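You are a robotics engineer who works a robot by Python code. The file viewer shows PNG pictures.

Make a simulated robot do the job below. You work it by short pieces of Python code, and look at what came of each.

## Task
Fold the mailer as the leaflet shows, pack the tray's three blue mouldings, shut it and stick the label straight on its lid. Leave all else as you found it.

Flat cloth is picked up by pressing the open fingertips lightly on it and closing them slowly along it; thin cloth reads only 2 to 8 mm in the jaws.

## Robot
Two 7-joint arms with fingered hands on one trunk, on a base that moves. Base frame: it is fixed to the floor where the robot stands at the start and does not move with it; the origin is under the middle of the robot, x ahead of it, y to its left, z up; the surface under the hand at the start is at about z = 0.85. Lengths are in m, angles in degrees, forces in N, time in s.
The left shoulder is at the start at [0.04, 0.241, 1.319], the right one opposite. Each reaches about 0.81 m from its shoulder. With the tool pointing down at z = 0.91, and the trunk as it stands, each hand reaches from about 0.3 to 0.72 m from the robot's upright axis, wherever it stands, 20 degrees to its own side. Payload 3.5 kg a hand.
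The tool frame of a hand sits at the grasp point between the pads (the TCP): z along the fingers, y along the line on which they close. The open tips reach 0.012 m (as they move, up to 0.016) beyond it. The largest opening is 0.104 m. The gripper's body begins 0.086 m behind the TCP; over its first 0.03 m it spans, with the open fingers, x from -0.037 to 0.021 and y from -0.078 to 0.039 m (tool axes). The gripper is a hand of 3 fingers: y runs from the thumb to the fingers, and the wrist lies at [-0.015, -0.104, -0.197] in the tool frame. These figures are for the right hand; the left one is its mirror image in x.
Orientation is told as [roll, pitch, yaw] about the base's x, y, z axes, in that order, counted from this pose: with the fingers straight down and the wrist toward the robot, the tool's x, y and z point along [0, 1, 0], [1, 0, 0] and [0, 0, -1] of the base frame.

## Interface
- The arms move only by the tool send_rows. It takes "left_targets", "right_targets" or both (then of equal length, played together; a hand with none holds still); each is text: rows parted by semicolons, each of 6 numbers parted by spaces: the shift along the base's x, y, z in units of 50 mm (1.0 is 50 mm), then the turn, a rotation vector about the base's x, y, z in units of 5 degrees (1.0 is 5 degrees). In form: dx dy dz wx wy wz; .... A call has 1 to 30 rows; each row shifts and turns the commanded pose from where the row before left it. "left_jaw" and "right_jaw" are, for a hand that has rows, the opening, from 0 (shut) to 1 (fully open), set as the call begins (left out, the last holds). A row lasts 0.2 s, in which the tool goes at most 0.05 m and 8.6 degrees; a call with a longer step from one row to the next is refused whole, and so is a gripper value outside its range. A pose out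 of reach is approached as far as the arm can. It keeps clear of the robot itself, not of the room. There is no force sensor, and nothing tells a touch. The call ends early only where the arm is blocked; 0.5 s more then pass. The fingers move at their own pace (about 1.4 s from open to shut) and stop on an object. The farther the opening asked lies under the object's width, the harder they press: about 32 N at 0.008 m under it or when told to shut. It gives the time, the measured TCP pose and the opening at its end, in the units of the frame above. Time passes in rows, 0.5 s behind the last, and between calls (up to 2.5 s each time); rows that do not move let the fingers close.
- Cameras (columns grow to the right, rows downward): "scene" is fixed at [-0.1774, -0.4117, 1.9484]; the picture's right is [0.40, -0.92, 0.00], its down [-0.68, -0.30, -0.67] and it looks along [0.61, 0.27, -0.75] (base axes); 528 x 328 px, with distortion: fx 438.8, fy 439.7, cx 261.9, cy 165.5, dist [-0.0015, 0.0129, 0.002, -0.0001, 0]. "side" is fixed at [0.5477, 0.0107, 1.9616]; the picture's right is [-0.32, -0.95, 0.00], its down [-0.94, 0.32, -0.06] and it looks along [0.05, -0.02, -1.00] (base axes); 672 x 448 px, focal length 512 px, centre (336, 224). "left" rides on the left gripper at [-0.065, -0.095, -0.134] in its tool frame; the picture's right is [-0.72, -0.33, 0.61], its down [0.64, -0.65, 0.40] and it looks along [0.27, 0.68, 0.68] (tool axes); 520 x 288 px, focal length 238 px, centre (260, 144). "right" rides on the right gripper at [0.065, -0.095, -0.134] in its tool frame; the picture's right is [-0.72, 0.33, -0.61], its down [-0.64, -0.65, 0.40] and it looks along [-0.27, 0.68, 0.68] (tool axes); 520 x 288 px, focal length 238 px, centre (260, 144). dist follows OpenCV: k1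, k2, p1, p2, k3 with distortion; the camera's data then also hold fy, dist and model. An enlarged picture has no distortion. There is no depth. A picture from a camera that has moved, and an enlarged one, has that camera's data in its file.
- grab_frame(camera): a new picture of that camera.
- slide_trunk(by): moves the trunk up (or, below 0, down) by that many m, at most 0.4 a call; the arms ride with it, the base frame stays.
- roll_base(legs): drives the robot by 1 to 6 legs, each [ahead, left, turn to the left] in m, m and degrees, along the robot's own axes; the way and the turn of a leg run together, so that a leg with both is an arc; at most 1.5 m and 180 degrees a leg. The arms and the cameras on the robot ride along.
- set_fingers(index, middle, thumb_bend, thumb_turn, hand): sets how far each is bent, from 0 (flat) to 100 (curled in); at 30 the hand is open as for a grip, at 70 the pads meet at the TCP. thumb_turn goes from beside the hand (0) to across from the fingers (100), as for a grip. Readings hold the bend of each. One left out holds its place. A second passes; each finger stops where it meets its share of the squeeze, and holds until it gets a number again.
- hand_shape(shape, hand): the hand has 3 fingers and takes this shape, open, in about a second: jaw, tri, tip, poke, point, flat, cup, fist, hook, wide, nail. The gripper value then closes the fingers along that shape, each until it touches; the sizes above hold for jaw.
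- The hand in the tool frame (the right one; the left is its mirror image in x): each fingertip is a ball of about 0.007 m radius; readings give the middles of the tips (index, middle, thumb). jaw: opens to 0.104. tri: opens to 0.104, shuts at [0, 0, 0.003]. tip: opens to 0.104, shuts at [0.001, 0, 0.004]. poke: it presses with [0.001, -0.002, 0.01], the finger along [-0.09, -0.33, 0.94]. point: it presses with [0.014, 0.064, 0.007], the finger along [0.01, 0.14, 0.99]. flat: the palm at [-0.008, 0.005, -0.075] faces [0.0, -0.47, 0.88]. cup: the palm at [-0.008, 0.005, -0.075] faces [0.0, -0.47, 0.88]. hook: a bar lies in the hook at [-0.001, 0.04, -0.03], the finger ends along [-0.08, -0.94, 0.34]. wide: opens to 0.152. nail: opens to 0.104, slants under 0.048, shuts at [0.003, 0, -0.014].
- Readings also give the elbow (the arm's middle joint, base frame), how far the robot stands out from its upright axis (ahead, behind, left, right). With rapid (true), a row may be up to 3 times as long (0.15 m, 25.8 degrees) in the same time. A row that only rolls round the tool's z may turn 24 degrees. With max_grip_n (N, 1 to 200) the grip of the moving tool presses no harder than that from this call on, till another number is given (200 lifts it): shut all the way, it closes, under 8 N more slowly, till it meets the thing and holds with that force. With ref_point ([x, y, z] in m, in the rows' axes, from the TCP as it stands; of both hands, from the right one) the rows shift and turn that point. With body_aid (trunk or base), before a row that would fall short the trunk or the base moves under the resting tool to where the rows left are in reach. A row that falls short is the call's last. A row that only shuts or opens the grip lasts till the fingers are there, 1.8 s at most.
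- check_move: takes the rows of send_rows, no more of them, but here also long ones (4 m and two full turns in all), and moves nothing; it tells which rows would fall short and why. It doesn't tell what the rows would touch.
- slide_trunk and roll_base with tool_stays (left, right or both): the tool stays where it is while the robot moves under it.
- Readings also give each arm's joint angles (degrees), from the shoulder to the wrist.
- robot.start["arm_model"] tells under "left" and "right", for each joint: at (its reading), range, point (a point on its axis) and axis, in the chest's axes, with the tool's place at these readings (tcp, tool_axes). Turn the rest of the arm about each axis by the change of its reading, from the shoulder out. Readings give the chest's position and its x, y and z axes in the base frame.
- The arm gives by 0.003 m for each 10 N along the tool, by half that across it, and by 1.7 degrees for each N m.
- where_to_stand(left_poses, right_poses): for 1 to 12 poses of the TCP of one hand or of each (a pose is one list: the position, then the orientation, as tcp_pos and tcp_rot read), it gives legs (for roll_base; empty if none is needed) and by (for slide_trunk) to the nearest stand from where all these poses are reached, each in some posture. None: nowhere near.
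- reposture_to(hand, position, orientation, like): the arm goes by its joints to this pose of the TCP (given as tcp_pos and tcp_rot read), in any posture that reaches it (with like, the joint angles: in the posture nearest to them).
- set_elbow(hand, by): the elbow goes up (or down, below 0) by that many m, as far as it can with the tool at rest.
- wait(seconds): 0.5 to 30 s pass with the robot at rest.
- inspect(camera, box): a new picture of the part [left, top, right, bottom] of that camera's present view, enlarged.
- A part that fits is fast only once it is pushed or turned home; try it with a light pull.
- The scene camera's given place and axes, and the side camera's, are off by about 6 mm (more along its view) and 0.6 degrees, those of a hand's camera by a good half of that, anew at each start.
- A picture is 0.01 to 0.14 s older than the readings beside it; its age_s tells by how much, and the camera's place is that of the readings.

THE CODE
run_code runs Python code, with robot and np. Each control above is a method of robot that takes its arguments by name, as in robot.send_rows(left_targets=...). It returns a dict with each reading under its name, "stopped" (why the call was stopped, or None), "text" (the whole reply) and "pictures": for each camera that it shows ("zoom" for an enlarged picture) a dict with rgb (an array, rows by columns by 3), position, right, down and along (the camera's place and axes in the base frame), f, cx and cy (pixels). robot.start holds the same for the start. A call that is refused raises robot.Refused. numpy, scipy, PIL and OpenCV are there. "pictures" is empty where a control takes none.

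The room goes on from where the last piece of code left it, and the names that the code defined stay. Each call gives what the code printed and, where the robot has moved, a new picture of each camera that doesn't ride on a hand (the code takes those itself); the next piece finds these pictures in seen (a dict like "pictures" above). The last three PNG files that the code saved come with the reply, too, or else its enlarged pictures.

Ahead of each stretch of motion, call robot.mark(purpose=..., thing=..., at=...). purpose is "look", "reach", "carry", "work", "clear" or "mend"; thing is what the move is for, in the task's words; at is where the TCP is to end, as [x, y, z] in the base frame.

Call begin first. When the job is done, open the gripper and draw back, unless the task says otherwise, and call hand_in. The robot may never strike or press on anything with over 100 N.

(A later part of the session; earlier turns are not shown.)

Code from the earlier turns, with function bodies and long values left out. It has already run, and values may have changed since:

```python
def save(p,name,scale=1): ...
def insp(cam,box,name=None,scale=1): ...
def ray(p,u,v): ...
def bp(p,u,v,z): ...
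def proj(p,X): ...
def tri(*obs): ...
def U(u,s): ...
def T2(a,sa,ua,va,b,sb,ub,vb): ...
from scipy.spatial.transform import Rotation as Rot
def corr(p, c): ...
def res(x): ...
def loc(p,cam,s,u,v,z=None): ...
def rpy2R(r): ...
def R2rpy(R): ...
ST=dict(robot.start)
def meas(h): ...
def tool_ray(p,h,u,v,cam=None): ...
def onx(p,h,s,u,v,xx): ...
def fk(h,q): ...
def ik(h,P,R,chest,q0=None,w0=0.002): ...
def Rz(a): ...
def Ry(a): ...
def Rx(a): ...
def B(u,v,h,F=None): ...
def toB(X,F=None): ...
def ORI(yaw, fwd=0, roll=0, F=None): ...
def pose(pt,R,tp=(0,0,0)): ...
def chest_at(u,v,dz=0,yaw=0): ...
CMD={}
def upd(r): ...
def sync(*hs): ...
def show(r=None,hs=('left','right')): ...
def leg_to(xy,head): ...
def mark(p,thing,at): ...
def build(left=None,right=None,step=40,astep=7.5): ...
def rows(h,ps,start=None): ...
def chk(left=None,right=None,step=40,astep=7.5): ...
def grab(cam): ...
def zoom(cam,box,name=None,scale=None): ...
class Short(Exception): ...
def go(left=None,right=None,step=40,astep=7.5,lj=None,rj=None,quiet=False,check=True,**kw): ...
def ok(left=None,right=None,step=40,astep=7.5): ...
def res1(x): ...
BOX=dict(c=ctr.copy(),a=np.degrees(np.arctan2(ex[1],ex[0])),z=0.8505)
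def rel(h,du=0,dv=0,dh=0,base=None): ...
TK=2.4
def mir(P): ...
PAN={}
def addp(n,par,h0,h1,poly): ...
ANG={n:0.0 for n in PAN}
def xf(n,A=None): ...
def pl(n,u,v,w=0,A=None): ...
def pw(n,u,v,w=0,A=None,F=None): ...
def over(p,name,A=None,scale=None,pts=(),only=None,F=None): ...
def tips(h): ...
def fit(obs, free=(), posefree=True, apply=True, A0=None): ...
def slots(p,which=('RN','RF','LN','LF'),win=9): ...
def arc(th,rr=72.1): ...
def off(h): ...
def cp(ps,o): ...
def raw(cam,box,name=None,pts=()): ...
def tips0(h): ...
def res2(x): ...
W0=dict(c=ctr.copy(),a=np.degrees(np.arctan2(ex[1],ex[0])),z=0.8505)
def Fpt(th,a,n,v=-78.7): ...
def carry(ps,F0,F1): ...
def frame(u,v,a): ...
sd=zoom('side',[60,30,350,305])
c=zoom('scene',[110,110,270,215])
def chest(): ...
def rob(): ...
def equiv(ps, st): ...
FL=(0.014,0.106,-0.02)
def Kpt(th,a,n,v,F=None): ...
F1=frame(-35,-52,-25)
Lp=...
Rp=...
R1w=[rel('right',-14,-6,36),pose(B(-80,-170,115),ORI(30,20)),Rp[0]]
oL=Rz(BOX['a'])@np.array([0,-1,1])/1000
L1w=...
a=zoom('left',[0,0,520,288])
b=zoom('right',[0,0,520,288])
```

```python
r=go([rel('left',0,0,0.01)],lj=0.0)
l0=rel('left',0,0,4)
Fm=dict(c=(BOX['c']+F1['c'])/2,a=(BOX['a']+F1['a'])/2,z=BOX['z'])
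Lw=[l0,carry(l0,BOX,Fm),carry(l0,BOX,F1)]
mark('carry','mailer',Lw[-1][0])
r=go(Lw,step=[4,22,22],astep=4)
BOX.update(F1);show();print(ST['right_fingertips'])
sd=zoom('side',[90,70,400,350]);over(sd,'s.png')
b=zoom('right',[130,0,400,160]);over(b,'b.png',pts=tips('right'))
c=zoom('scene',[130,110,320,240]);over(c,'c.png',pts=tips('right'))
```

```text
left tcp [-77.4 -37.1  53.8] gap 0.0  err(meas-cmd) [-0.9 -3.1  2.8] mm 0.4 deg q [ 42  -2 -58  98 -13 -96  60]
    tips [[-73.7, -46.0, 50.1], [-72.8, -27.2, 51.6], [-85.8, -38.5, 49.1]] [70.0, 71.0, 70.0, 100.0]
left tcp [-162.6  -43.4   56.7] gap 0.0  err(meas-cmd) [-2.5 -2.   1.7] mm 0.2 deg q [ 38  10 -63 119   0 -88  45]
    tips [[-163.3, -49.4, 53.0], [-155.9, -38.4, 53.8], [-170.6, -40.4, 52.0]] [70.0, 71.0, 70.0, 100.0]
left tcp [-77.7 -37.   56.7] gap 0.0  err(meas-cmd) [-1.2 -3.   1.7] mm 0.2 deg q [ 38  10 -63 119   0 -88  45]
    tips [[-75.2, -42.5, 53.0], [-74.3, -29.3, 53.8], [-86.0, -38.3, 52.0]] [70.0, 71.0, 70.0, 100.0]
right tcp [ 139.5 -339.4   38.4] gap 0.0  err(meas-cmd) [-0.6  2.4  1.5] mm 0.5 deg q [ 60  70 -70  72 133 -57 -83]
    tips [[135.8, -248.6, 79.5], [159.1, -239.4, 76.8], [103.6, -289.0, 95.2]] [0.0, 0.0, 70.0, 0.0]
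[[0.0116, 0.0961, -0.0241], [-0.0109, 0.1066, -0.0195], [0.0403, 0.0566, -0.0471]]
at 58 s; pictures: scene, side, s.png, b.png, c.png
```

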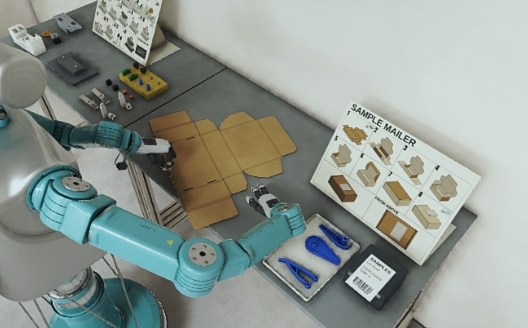

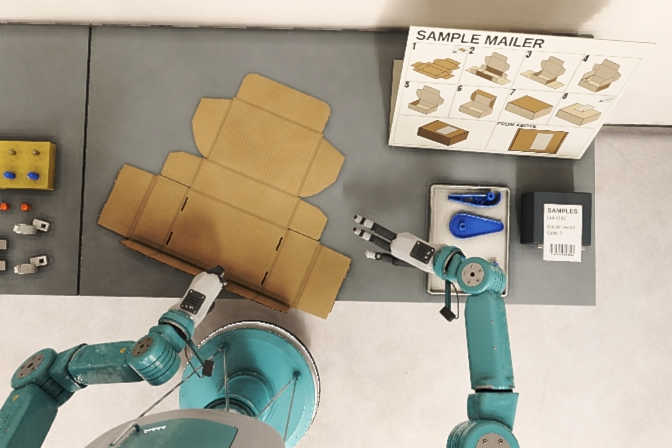

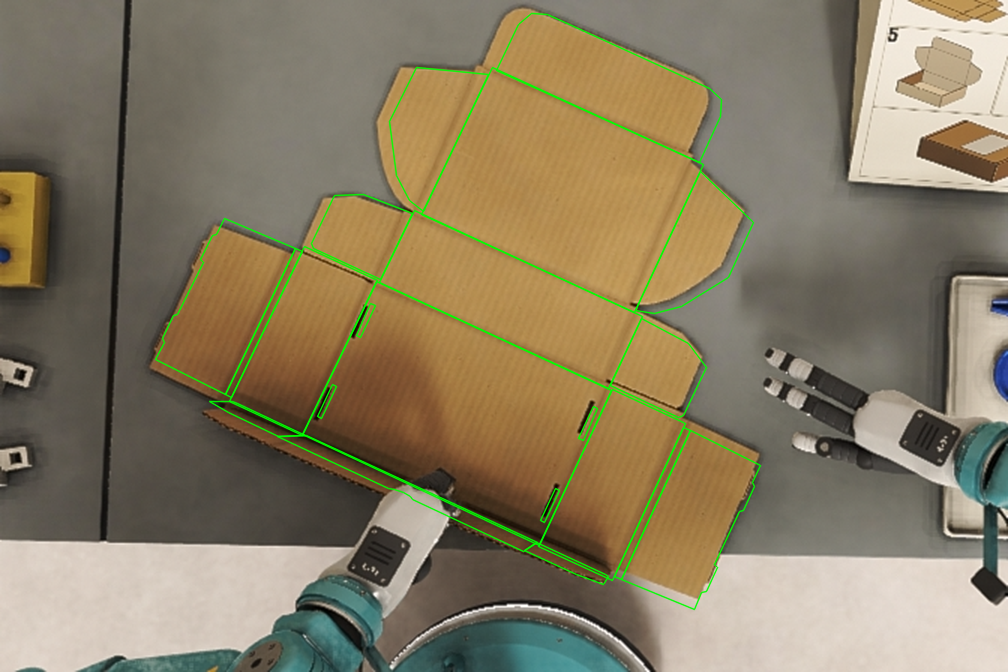

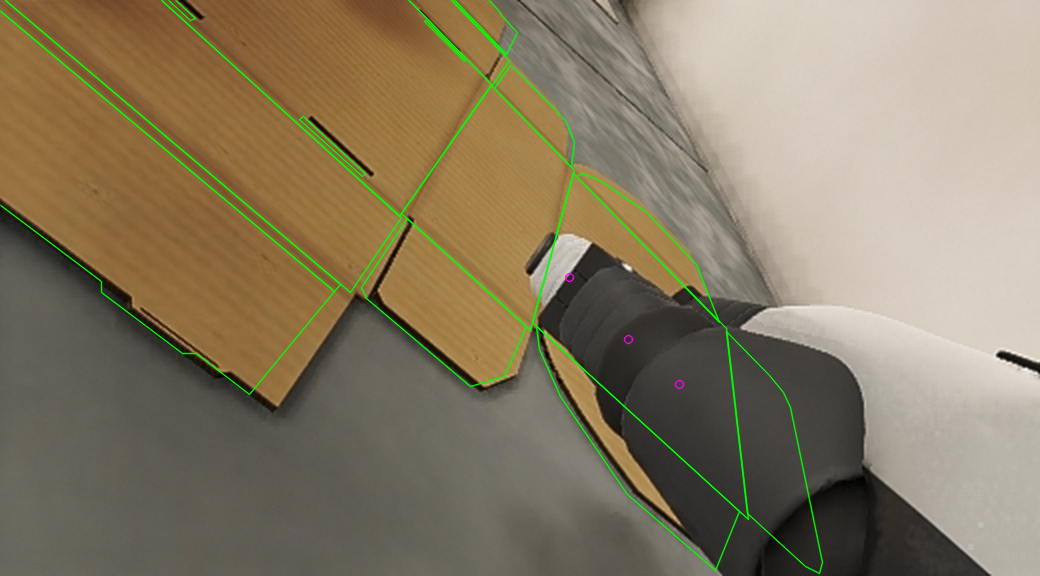

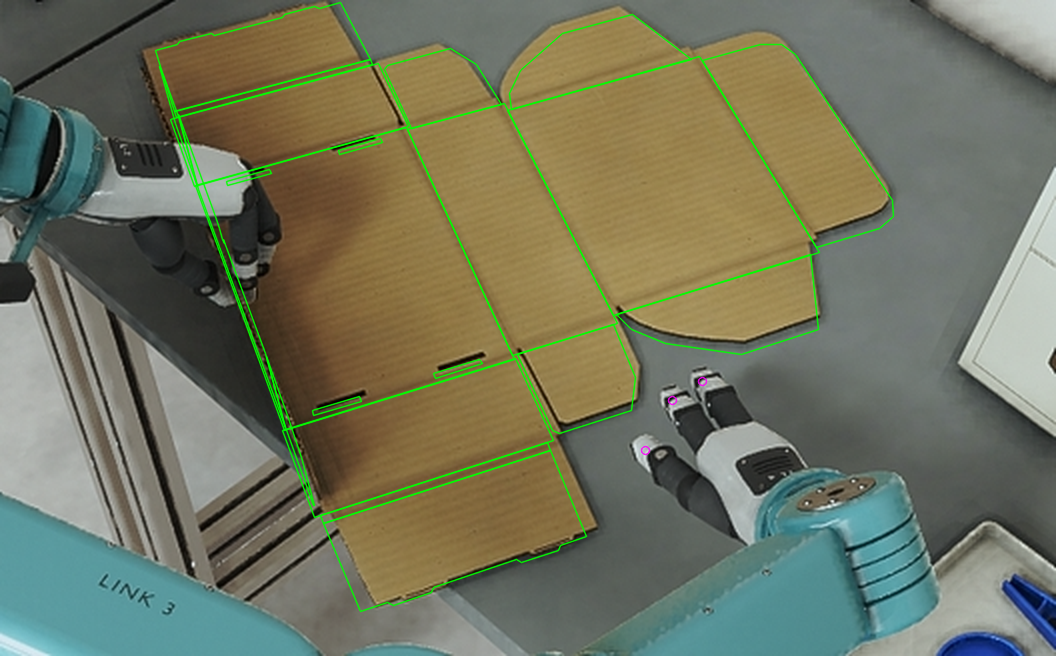

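```python
fit([(sd,1.5,402,67,'DL',269,170),(sd,1.5,742,210,'DR',269,-170),(sd,1.5,727,265,'DR',213.8,-170),(sd,1.5,757,453,'IR',70.7,-267.7),(sd,1.5,699,597,'IR',-70.7,-267.7),(sd,1.5,217,226,'IL',70.7,267.7),(sd,1.5,150,368,'IL',-70.7,267.7)])
TF=tuple(ST['right_fingertips'][2]);MF=tuple(ST['right_fingertips'][1])
oR=off('right');lpin=CMD['left']
RB=ORI(87,16)
def thumbAt(u,v,h,R): return cp(pose(B(u,v,h),R,TF),oR)
Rw=[thumbAt(137,-262,50,RB),thumbAt(137,-252,25,RB)]
Lw=[rel('left',8,0,50,lpin),rel('left',22,0,100,lpin)]
print(ok(Lw+[rel('left',32,0,130,lpin)],Rw+[thumbAt(137,-97,24,RB)]))
mark('work','mailer back wall',Rw[-1][0])
r=go(Lw,Rw,step=22)
b=zoom('right',[130,0,400,200],'b.png')
c=zoom('scene',[130,100,320,240],'c.png')
sd=zoom('side',[90,60,400,340],'s.png')
```

```text
pose [-33.4 -50.7] -22.94 {} res mm [-0.2  0.2  2.3 -0.3 -5.4  0.3  2.5 -0.3 -0.   1.6 -1.1 -1.3  1.9 -0.1]
['every row is in reach']
left tcp [-54.9 -36.5 158.3] gap 0.0  err(meas-cmd) [ 1.8 -3.5  3.3] mm 0.1 deg q [  53    4  -58  120   13 -102   46]
    tips [[-52.7, -42.1, 154.6], [-51.9, -26.9, 155.3], [-63.8, -36.4, 154.1]] [70.0, 71.0, 70.0, 100.0]
right tcp [ 175.7 -295.6  -36.4] gap 0.0  err(meas-cmd) [0.1 2.2 1. ] mm 0.3 deg q [  62   41  -65   26  135  -72 -105]
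    tips [[169.1, -209.5, 13.4], [192.2, -199.4, 11.9], [138.0, -252.1, 24.7]] [0.0, 0.0, 70.0, 0.0]
at 60 s; pictures: scene, side, b.png, c.png, s.png
```

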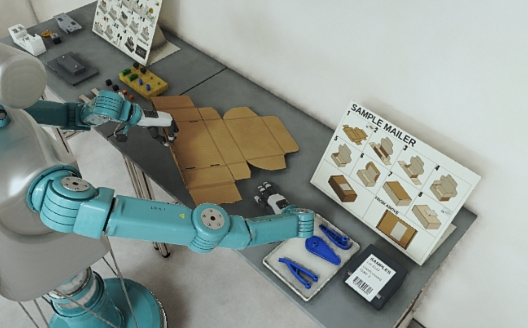

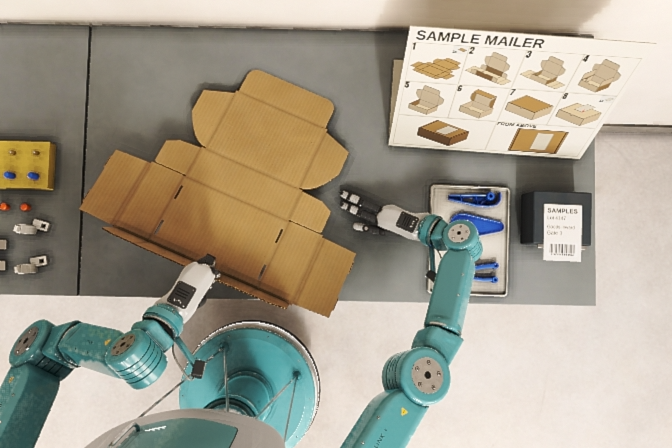

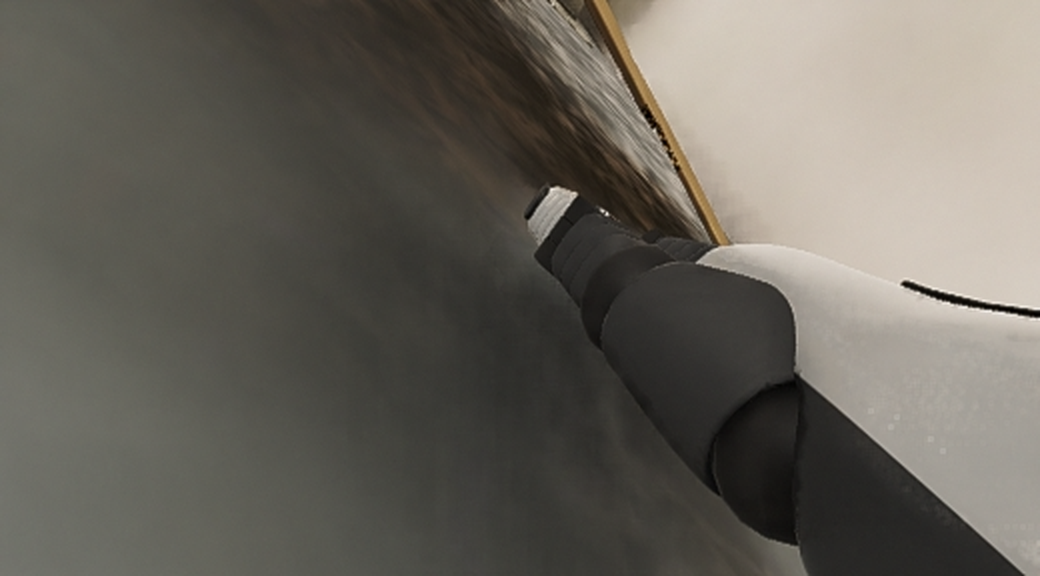

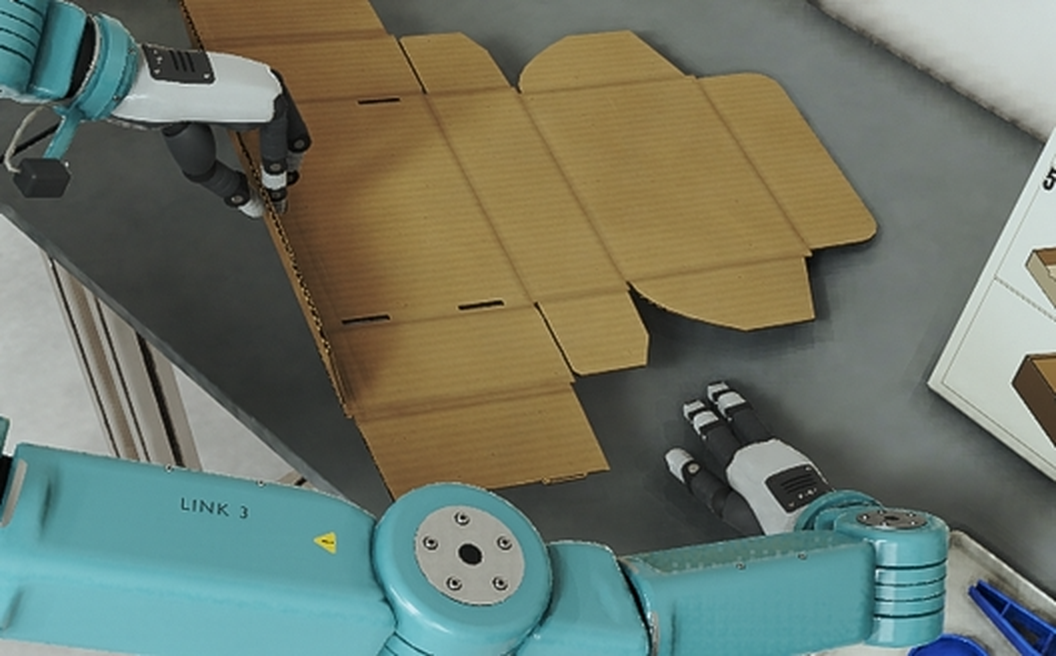

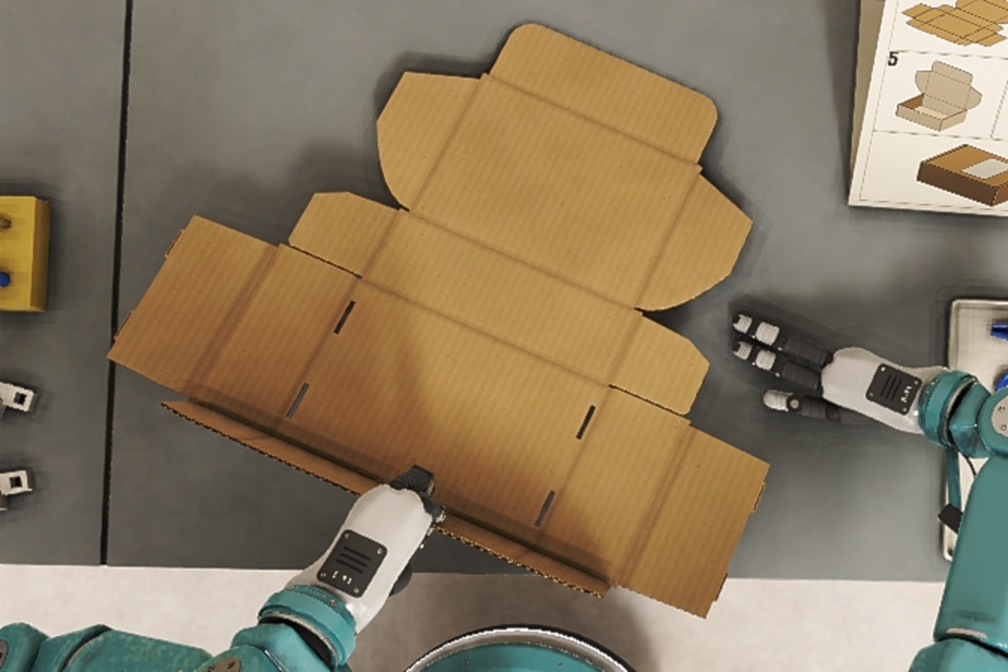

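```python
def T3(a,sa,pa_,b_,sb,pb_):
    X,e=tri((a,U(pa_[0],sa),U(pa_[1],sa)),(b_,U(pb_[0],sb),U(pb_[1],sb)));return np.round(toB(X),1),round(e[0]*2000,1)
for n,p1,p2 in (('ear tip',(709,363),(647,364)),('ear 2',(697,341),(650,335)),('dust near',(731,274),(747,330)),('dust far',(752,222),(815,320)),('root',(638,308),(628,283)),('K crease',(611,385),(536,303)),('RN slot',(545,508),(366,320)),('side far',(769,464),(610,469)),('dust L',(406,72),(629,31))):
    print(n,T3(sd,1.5,p1,c,2,p2))
```

```text
ear tip (array([ 144.2, -187.8,   53.2]), 0.2)
ear 2 (array([ 155.7, -170.7,   59.9]), 3.0)
dust near (array([ 225.1, -174.5,   36.2]), 0.3)
dust far (array([ 278.5, -173.2,   20.3]), 0.7)
root (array([ 163.8, -112.1,   50.4]), 1.8)
K crease (array([  93.2, -118.6,   68.3]), 0.8)
RN slot (array([ -21.5, -111.2,   96.6]), 0.5)
side far (array([  83.7, -268.6,   65.8]), 0.3)
dust L (array([282.3, 165.8,  24.1]), 0.8)
at 60 s; pictures: none, as the robot has not moved
```

```python
oR=off('right')
Rw=[thumbAt(136,-190,24.5,RB),thumbAt(135,-97,24.5,RB),None,None]
Lw=[rel('left',27,0,116,lpin),None,rel('left',8,0,50,lpin),rel('left',-3,0,-3,lpin)]
mark('work','mailer back wall',Rw[1][0])
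r=go(Lw,Rw,step=[25,25,25,18])
c=zoom('scene',[130,90,320,240],'c.png')
sd=zoom('side',[90,60,400,340],'s.png')
b=zoom('right',[100,0,420,220],'b.png')
```

```text
left tcp [-82.2 -36.9  52.7] gap 0.0  err(meas-cmd) [-0.5 -3.9  0.7] mm 0.3 deg q [ 46  14 -72 119   4 -88  56]
    tips [[-79.0, -43.9, 49.4], [-79.5, -27.9, 50.1], [-89.4, -38.1, 48.2]] [70.0, 71.0, 69.0, 100.0]
right tcp [ 173.8 -142.   -37.7] gap 0.0  err(meas-cmd) [ 0.7  0.7 -0.3] mm 0.3 deg q [ 65  31 -70  35 131 -56 -91]
    tips [[166.8, -56.0, 12.3], [189.6, -47.3, 9.7], [135.9, -98.8, 23.5]] [0.0, 1.0, 70.0, 0.0]
at 63 s; pictures: scene, side, c.png, s.png, b.png
```

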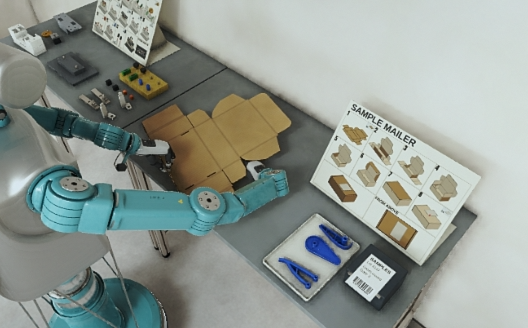

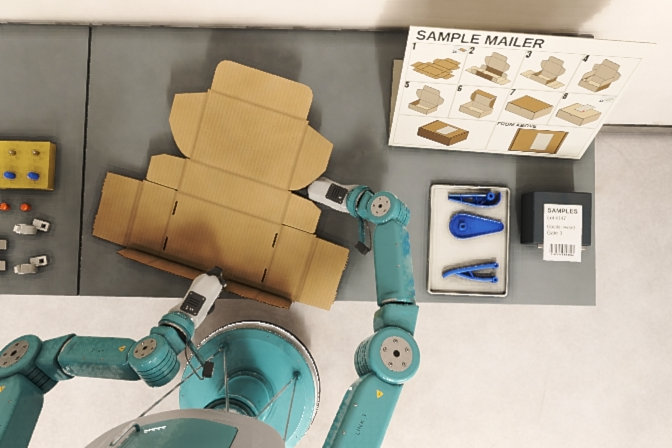

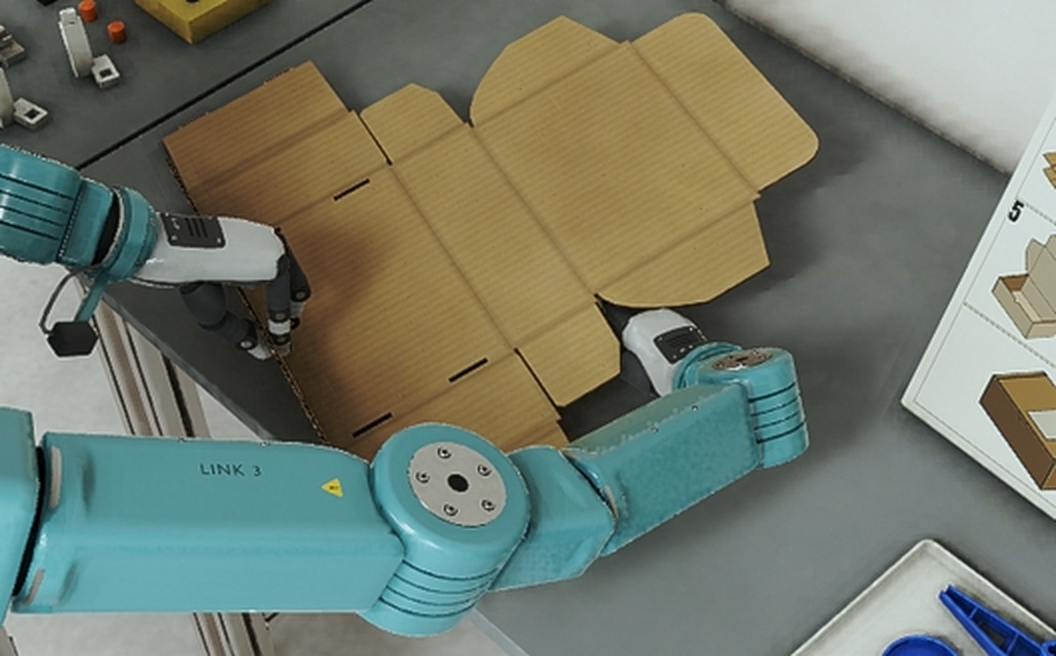

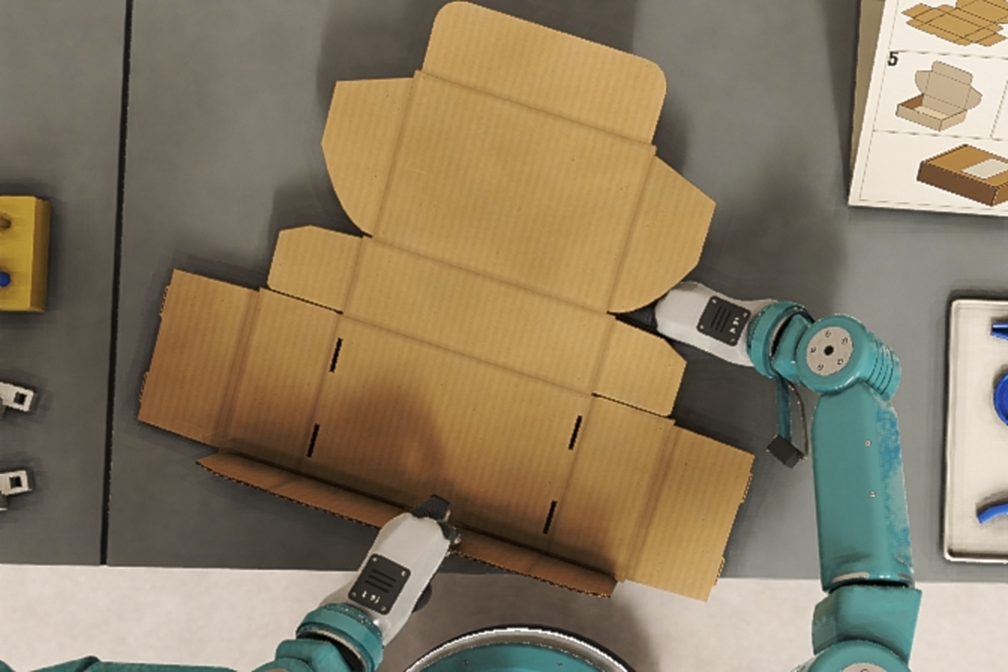

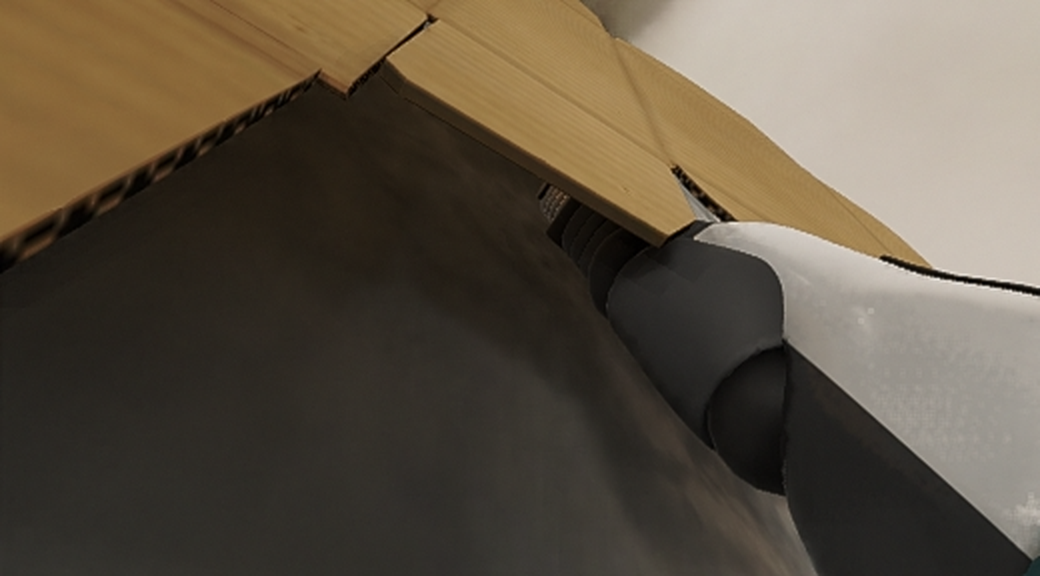

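```python
PAN['base'].update(h0=np.array([-76.5,0.]),h1=np.array([-76.5,-1.]))
def xf(n,A=None):
    A=A or ANG;p=PAN[n]
    R,t=(np.eye(3),np.zeros(3)) if p['par'] is None else xf(p['par'],A)
    ax=np.r_[p['h1']-p['h0'],0];o=np.r_[p['h0'],TK/2]
    Ri=Rot.from_rotvec(ax*np.radians(A[n])).as_matrix()
    return R@Ri,R@(o-Ri@o)+t
ANG['base']=10
fit([(sd,1.5,575,432,'base',40.4,-111.2),(sd,1.5,551,517,'base',-40.4,-111.2),(sd,1.5,336,355,'base',40.4,111.2),(sd,1.5,313,440,'base',-40.4,111.2),
 (c,2,468,370,'base',40.4,-111.2),(c,2,373,425,'base',-40.4,-111.2),(c,2,351,189,'base',40.4,111.2),
 (sd,1.5,337,81,'DL',269,170),(c,2,563,16,'DL',269,170),(sd,1.5,715,204,'DR',269,-170),(c,2,769,265,'DR',269,-170),(sd,1.5,610,313,'K',149,-108),(c,2,596,295,'K',149,-108),
 (sd,1.5,686,362,'KeR',131.3,-186.4),(c,2,619,373,'KeR',131.3,-186.4),(sd,1.5,197,461,'FeL',-131.3,186.4,0),(sd,1.5,610,597,'FeR',-131.3,-186.4,0)],free=('base','K','lid','DR','KeR','F'))
over(sd,'s.png',pts=tips('right')+tips('left'));show()
```

```text
pose [-33.8 -44.1] -18.16 {'base': 12.5, 'K': -2.9, 'lid': 4.6, 'DR': 1.8, 'KeR': 3.9, 'F': 92.9} res mm [ 0.2  0.6 -1.2  0.2  0.2  0.1  0.6  0.4  0.4 -0.5 -0.2 -0.2  1.   0.1  0.7  0.3  0.  -0.4  1.1 -0.8  0.3 -0.4 -2.1  1.  -1.7  1.2  0.4 -0.4  1.4 -0.6 -0.3  0.4 -0.1 -0.6]
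left tcp [-82.5 -36.1  52.7] gap 0.0  err(meas-cmd) [-0.8 -3.8  0.7] mm 0.3 deg q [ 46  14 -72 119   4 -88  56]
    tips [[-79.9, -43.3, 49.4], [-79.1, -27.3, 50.1], [-89.8, -36.6, 48.2]] [70.0, 71.0, 69.0, 100.0]
right tcp [ 163.8 -162.1  -37.7] gap 0.0  err(meas-cmd) [ 0.8  0.6 -0.3] mm 0.3 deg q [ 65  31 -70  35 131 -56 -91]
    tips [[164.1, -75.8, 12.3], [187.5, -69.0, 9.7], [129.6, -115.8, 23.5]] [0.0, 1.0, 70.0, 0.0]
at 63 s; pictures: s.png
```

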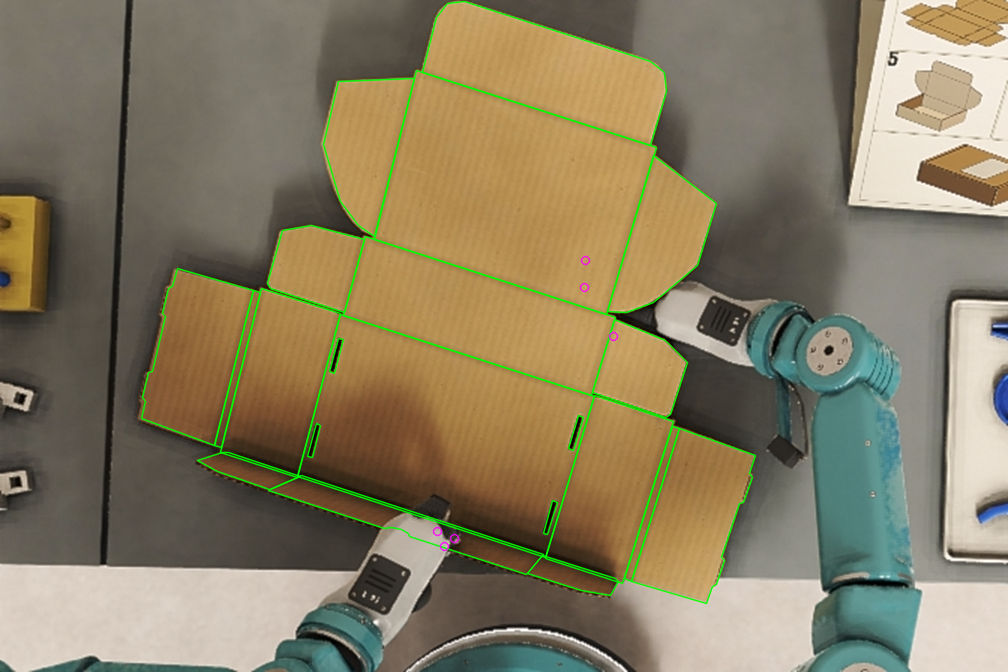

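```python
mark('work','mailer back wall',B(-79,-66,9))
r=upd(robot.set_fingers(index=29,middle=29,hand='left'));show(None,['left']);print(ST['left_fingertips'])
oL=Rz(BOX['a'])@np.array([-0.8,-3.3,2])/1000
RL=ORI(-3,-4)
Lw=[cp(pose(B(-83,-58,34),ORI(-4,2)),oL),cp(pose(B(-81,-66,22),RL),oL),cp(pose(B(-79,-66,11),RL),oL)]
r=go(Lw,step=[14,8,6]);print(ST['left_fingertips'])
ANG.update(base=0,K=32,lid=0,F=89)
c=zoom('scene',[130,70,320,220]);over(c,'c.png',pts=tips('left'))
sd=zoom('side',[90,60,400,340]);over(sd,'s.png',pts=tips('right'))
```

```text
left tcp [-82.9 -36.1  52.2] gap 0.044  err(meas-cmd) [-1.2 -3.8  0.2] mm 0.2 deg q [ 46  14 -72 119   5 -88  56]
    tips [[-32.8, -47.7, 55.9], [-23.9, -31.9, 57.1], [-90.7, -38.5, 48.6]] [35.0, 31.0, 70.0, 100.0]
[[-0.0057, 0.051, 0.0051], [0.0111, 0.058, 0.0052], [-0.0033, -0.008, 0.0023]]
left tcp [-77.4 -63.   18.8] gap 0.0532  err(meas-cmd) [ 0.8 -0.3  9.8] mm 2.4 deg q [ 46   4 -70 105  10 -93  56]
    tips [[-17.9, -70.9, 13.8], [-15.8, -55.5, 12.6], [-85.6, -66.0, 16.7]] [29.0, 28.0, 71.0, 100.0]
[[-0.0057, 0.0599, 0.0031], [0.0098, 0.0614, 0.0043], [-0.0033, -0.008, 0.0023]]
at 66 s; pictures: scene, side, c.png, s.png
```

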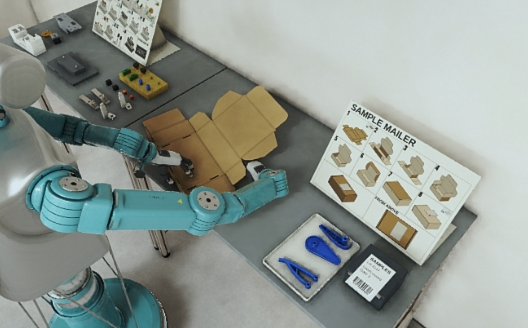

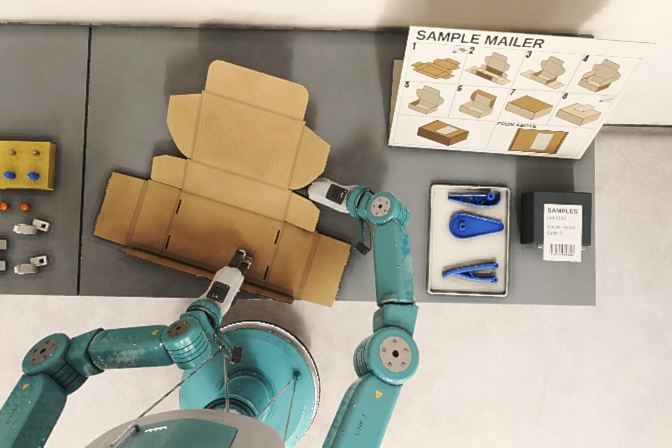

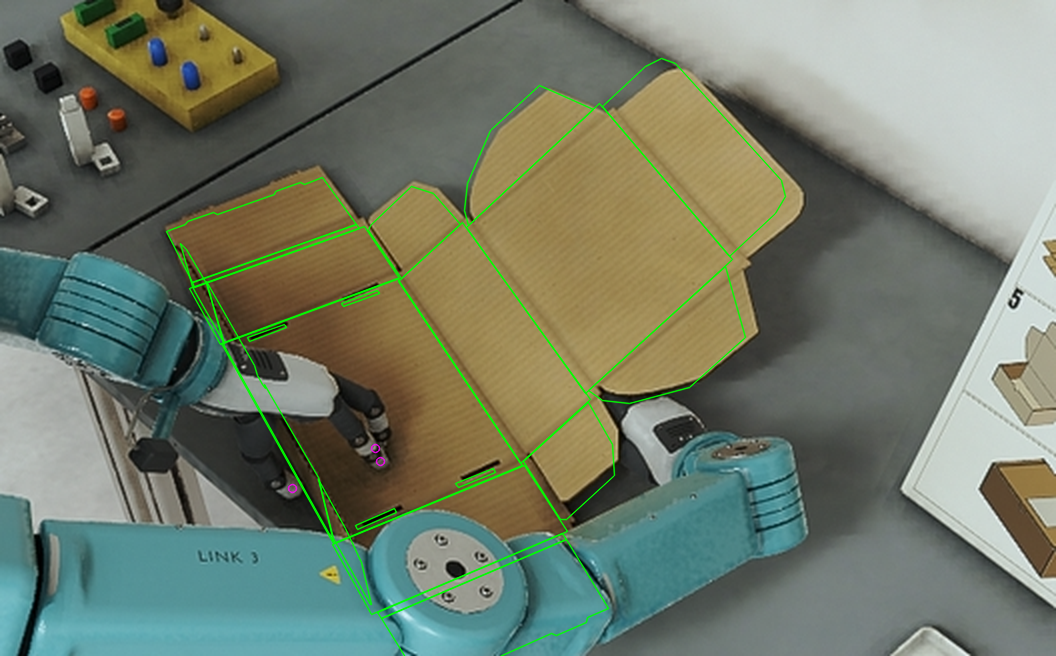

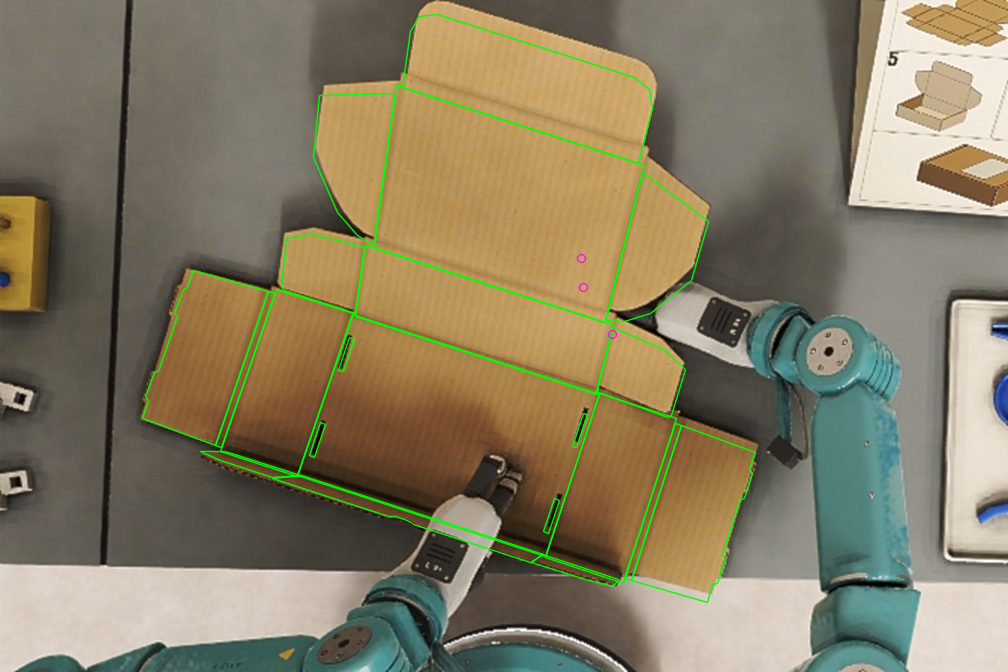

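```python
oR=off('right')
def KR(th,fwd,a=57,v=-92,yaw=83,n=-9.5): return cp(pose(Kpt(th,a,n,v),ORI(yaw,fwd),TF),oR)
Rw=[KR(35,16,v=-108),KR(42,15,v=-95),KR(55,13),KR(68,10),KR(80,8),KR(92,6)]
print(ok(None,Rw+[KR(110,3),KR(125,0),KR(137,0)]))
mark('work','mailer back wall',Rw[-1][0])
r=go([None]*6,Rw,step=14)
ANG.update(base=0,K=92,lid=0)
c=zoom('scene',[130,50,320,220]);over(c,'c.png',pts=tips('left'))
sd=zoom('side',[90,90,400,340]);over(sd,'s.png',pts=tips('right'))
b=zoom('right',[0,0,520,288]);over(b,'b.png',pts=tips('right'))
```

```text
['every row is in reach']
left tcp [-77.4 -64.2  15.8] gap 0.0574  err(meas-cmd) [ 0.8 -1.5  6.8] mm 1.2 deg q [ 46   4 -70 104  11 -92  55]
    tips [[-14.6, -74.6, 11.9], [-8.6, -47.2, 11.2], [-87.8, -65.8, 13.0]] [27.0, 25.0, 70.0, 100.0]
right tcp [ 118.7 -148.7   11.1] gap 0.0  err(meas-cmd) [1.1 1.1 2.6] mm 0.6 deg q [ 75  44 -86  70 117 -44 -59]
    tips [[119.9, -57.1, 42.5], [142.5, -46.7, 43.4], [84.8, -92.8, 65.7]] [1.0, 0.0, 33.0, 0.0]
at 68 s; pictures: scene, side, c.png, s.png, b.png
```

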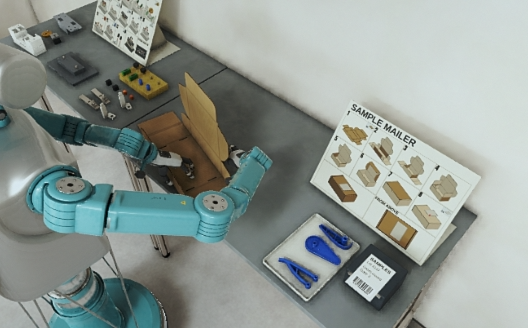

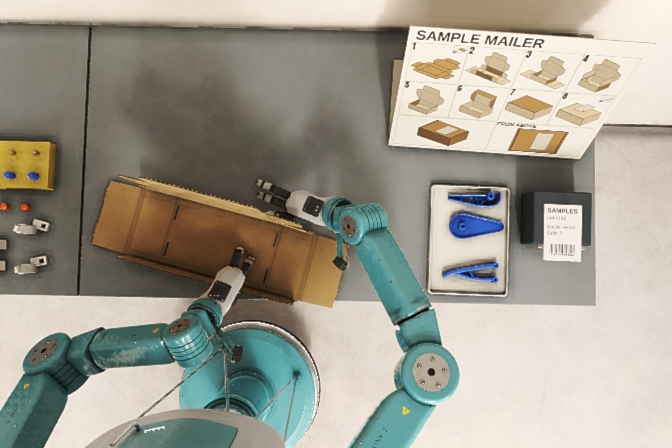

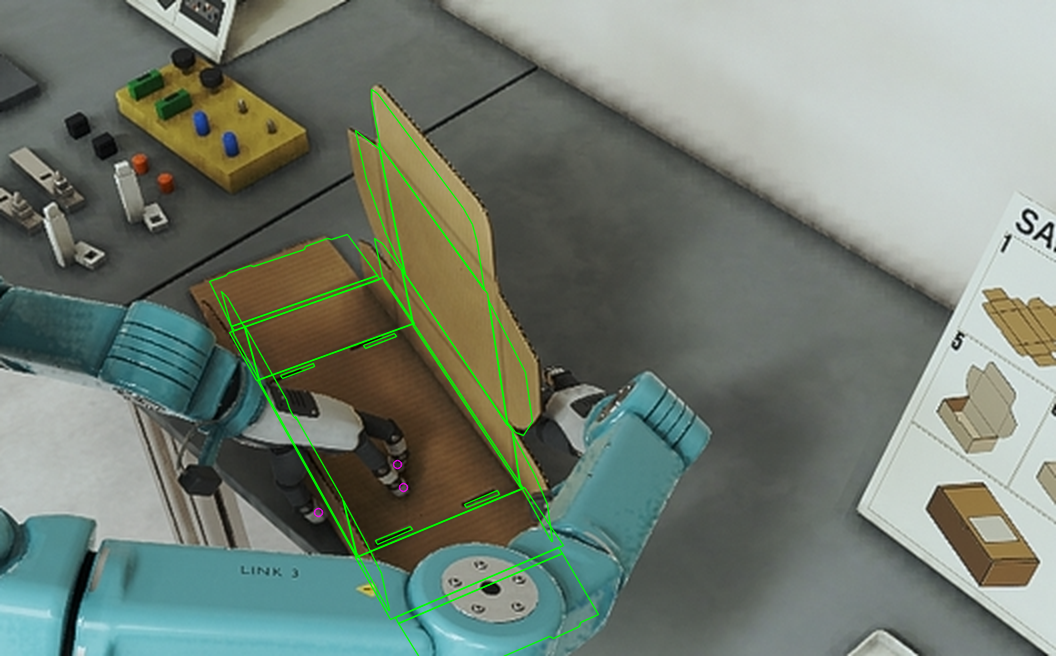

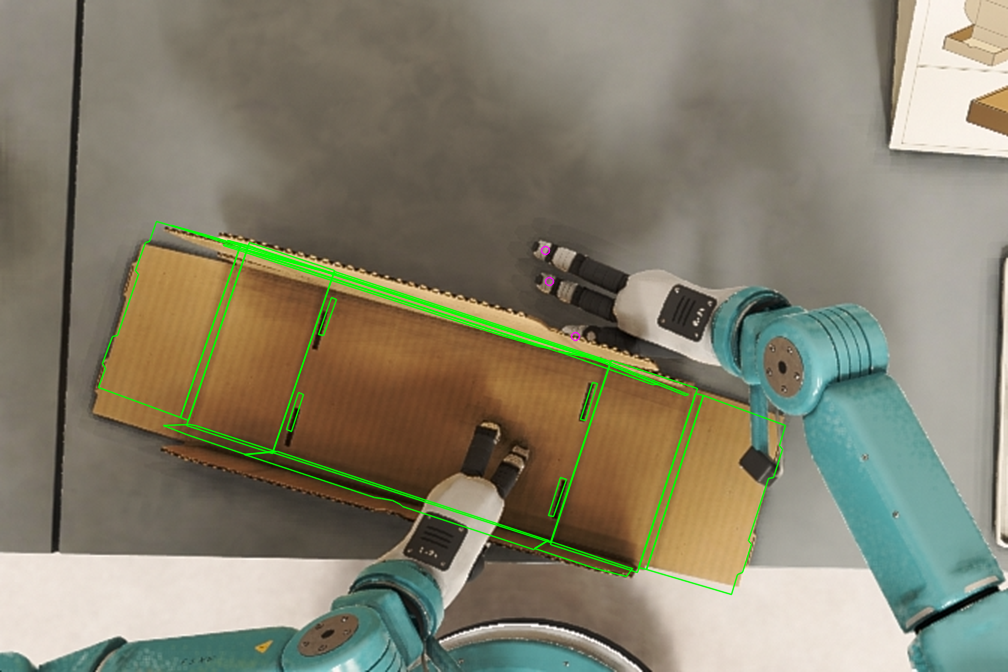

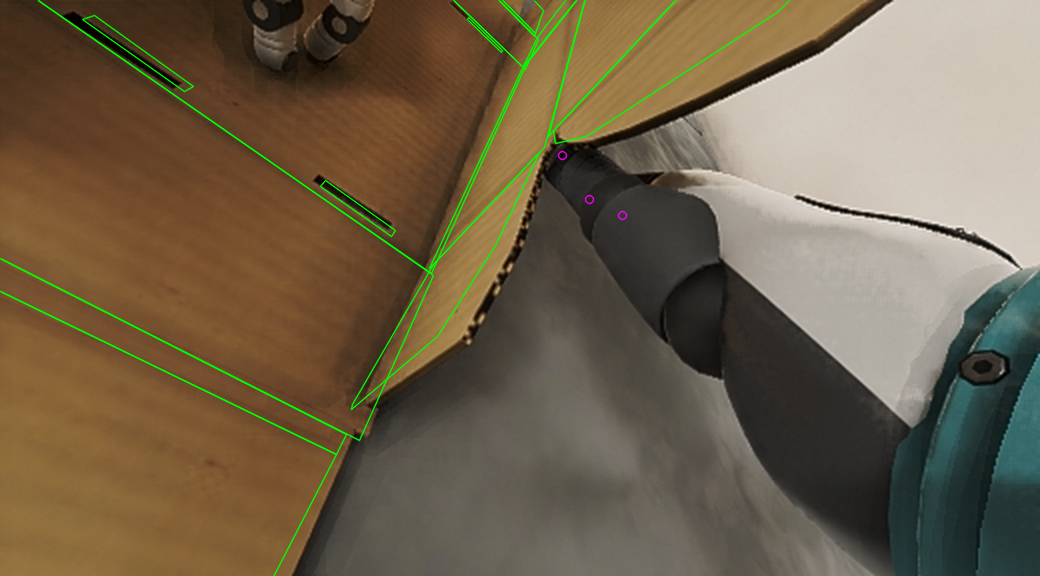

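```python
fit([(sd,1.5,318,333,'base',40.4,111.2),(sd,1.5,291,427,'base',-40.4,111.2),(sd,1.5,94,412,'IL',-70.7,267.7),(sd,1.5,143,243,'IL',70.7,267.7),(sd,1.5,734,584,'IR',-70.7,-267.7),(b,2,354,203,'base',40.4,-111.2),(b,2,122,51,'base',-40.4,-111.2),
 (b,2,555,139,'K',149,-112,0),(b,2,467,341,'KeR',131.3,-186.4,0),(c,2,350,129,'DL',269,170,0),(sd,1.5,164,229,'DL',269,170,0),(sd,1.5,162,451,'FeL',-131.3,186.4,0)],free=('base','K','lid','F'))
show()
oR=off('right');TF=tuple(ST['right_fingertips'][2])
Rw=[KR(100,5,a=58,yaw=82),KR(110,3,a=56,yaw=82),KR(120,1,a=55,yaw=82),KR(128,0,a=55,yaw=82)]
mark('work','mailer back wall',Rw[-1][0])
r=go([None]*4,Rw,step=12)
ANG.update(K=128)
c=zoom('scene',[110,50,300,220]);over(c,'c.png',pts=tips('left'))
sd=zoom('side',[70,130,380,380]);over(sd,'s.png',pts=tips('right'))
b=zoom('right',[0,0,520,288]);over(b,'b.png',pts=tips('right'))
```

```text
pose [-41.  -41.7] -15.33 {'base': 0.1, 'K': 88.5, 'lid': 0.0, 'F': 87.5} res mm [ 1.1 -1.7  0.5  0.5 -0.   1.   0.5  1.2  2.2  3.1  1.  -0.6  2.4 -0.   0.1  1.3 -0.8 -1.3 -0.5 -0.4 -0.3 -0.4 -1.6 -0.4]
left tcp [-72.8 -60.8  15.8] gap 0.0574  err(meas-cmd) [ 0.8 -1.6  6.8] mm 1.2 deg q [ 46   4 -70 104  11 -92  55]
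    tips [[-10.7, -74.3, 11.9], [-3.4, -47.2, 11.2], [-83.3, -61.9, 13.0]] [27.0, 25.0, 70.0, 100.0]
right tcp [ 118.8 -154.9   11.1] gap 0.0  err(meas-cmd) [1.1 1.1 2.6] mm 0.6 deg q [ 75  44 -86  70 117 -44 -59]
    tips [[124.6, -63.4, 42.5], [147.6, -54.1, 43.4], [87.7, -97.4, 65.7]] [1.0, 0.0, 33.0, 0.0]
left tcp [-73.7 -61.1  17.5] gap 0.0551  err(meas-cmd) [-0.1 -1.9  8.5] mm 2.2 deg q [ 46   4 -70 104  10 -92  56]
    tips [[-16.5, -73.6, 12.8], [-11.6, -58.2, 10.7], [-85.9, -62.7, 14.1]] [30.0, 28.0, 69.0, 100.0]
right tcp [  83.5 -153.6    5.6] gap 0.0  err(meas-cmd) [1.8 1.6 6.2] mm 1.0 deg q [ 77  46 -92  80 108 -42 -48]
    tips [[86.5, -59.4, 28.1], [109.2, -49.3, 27.7], [51.0, -93.2, 53.6]] [1.0, 0.0, 71.0, 0.0]
at 70 s; pictures: scene, side, c.png, s.png, b.png
```

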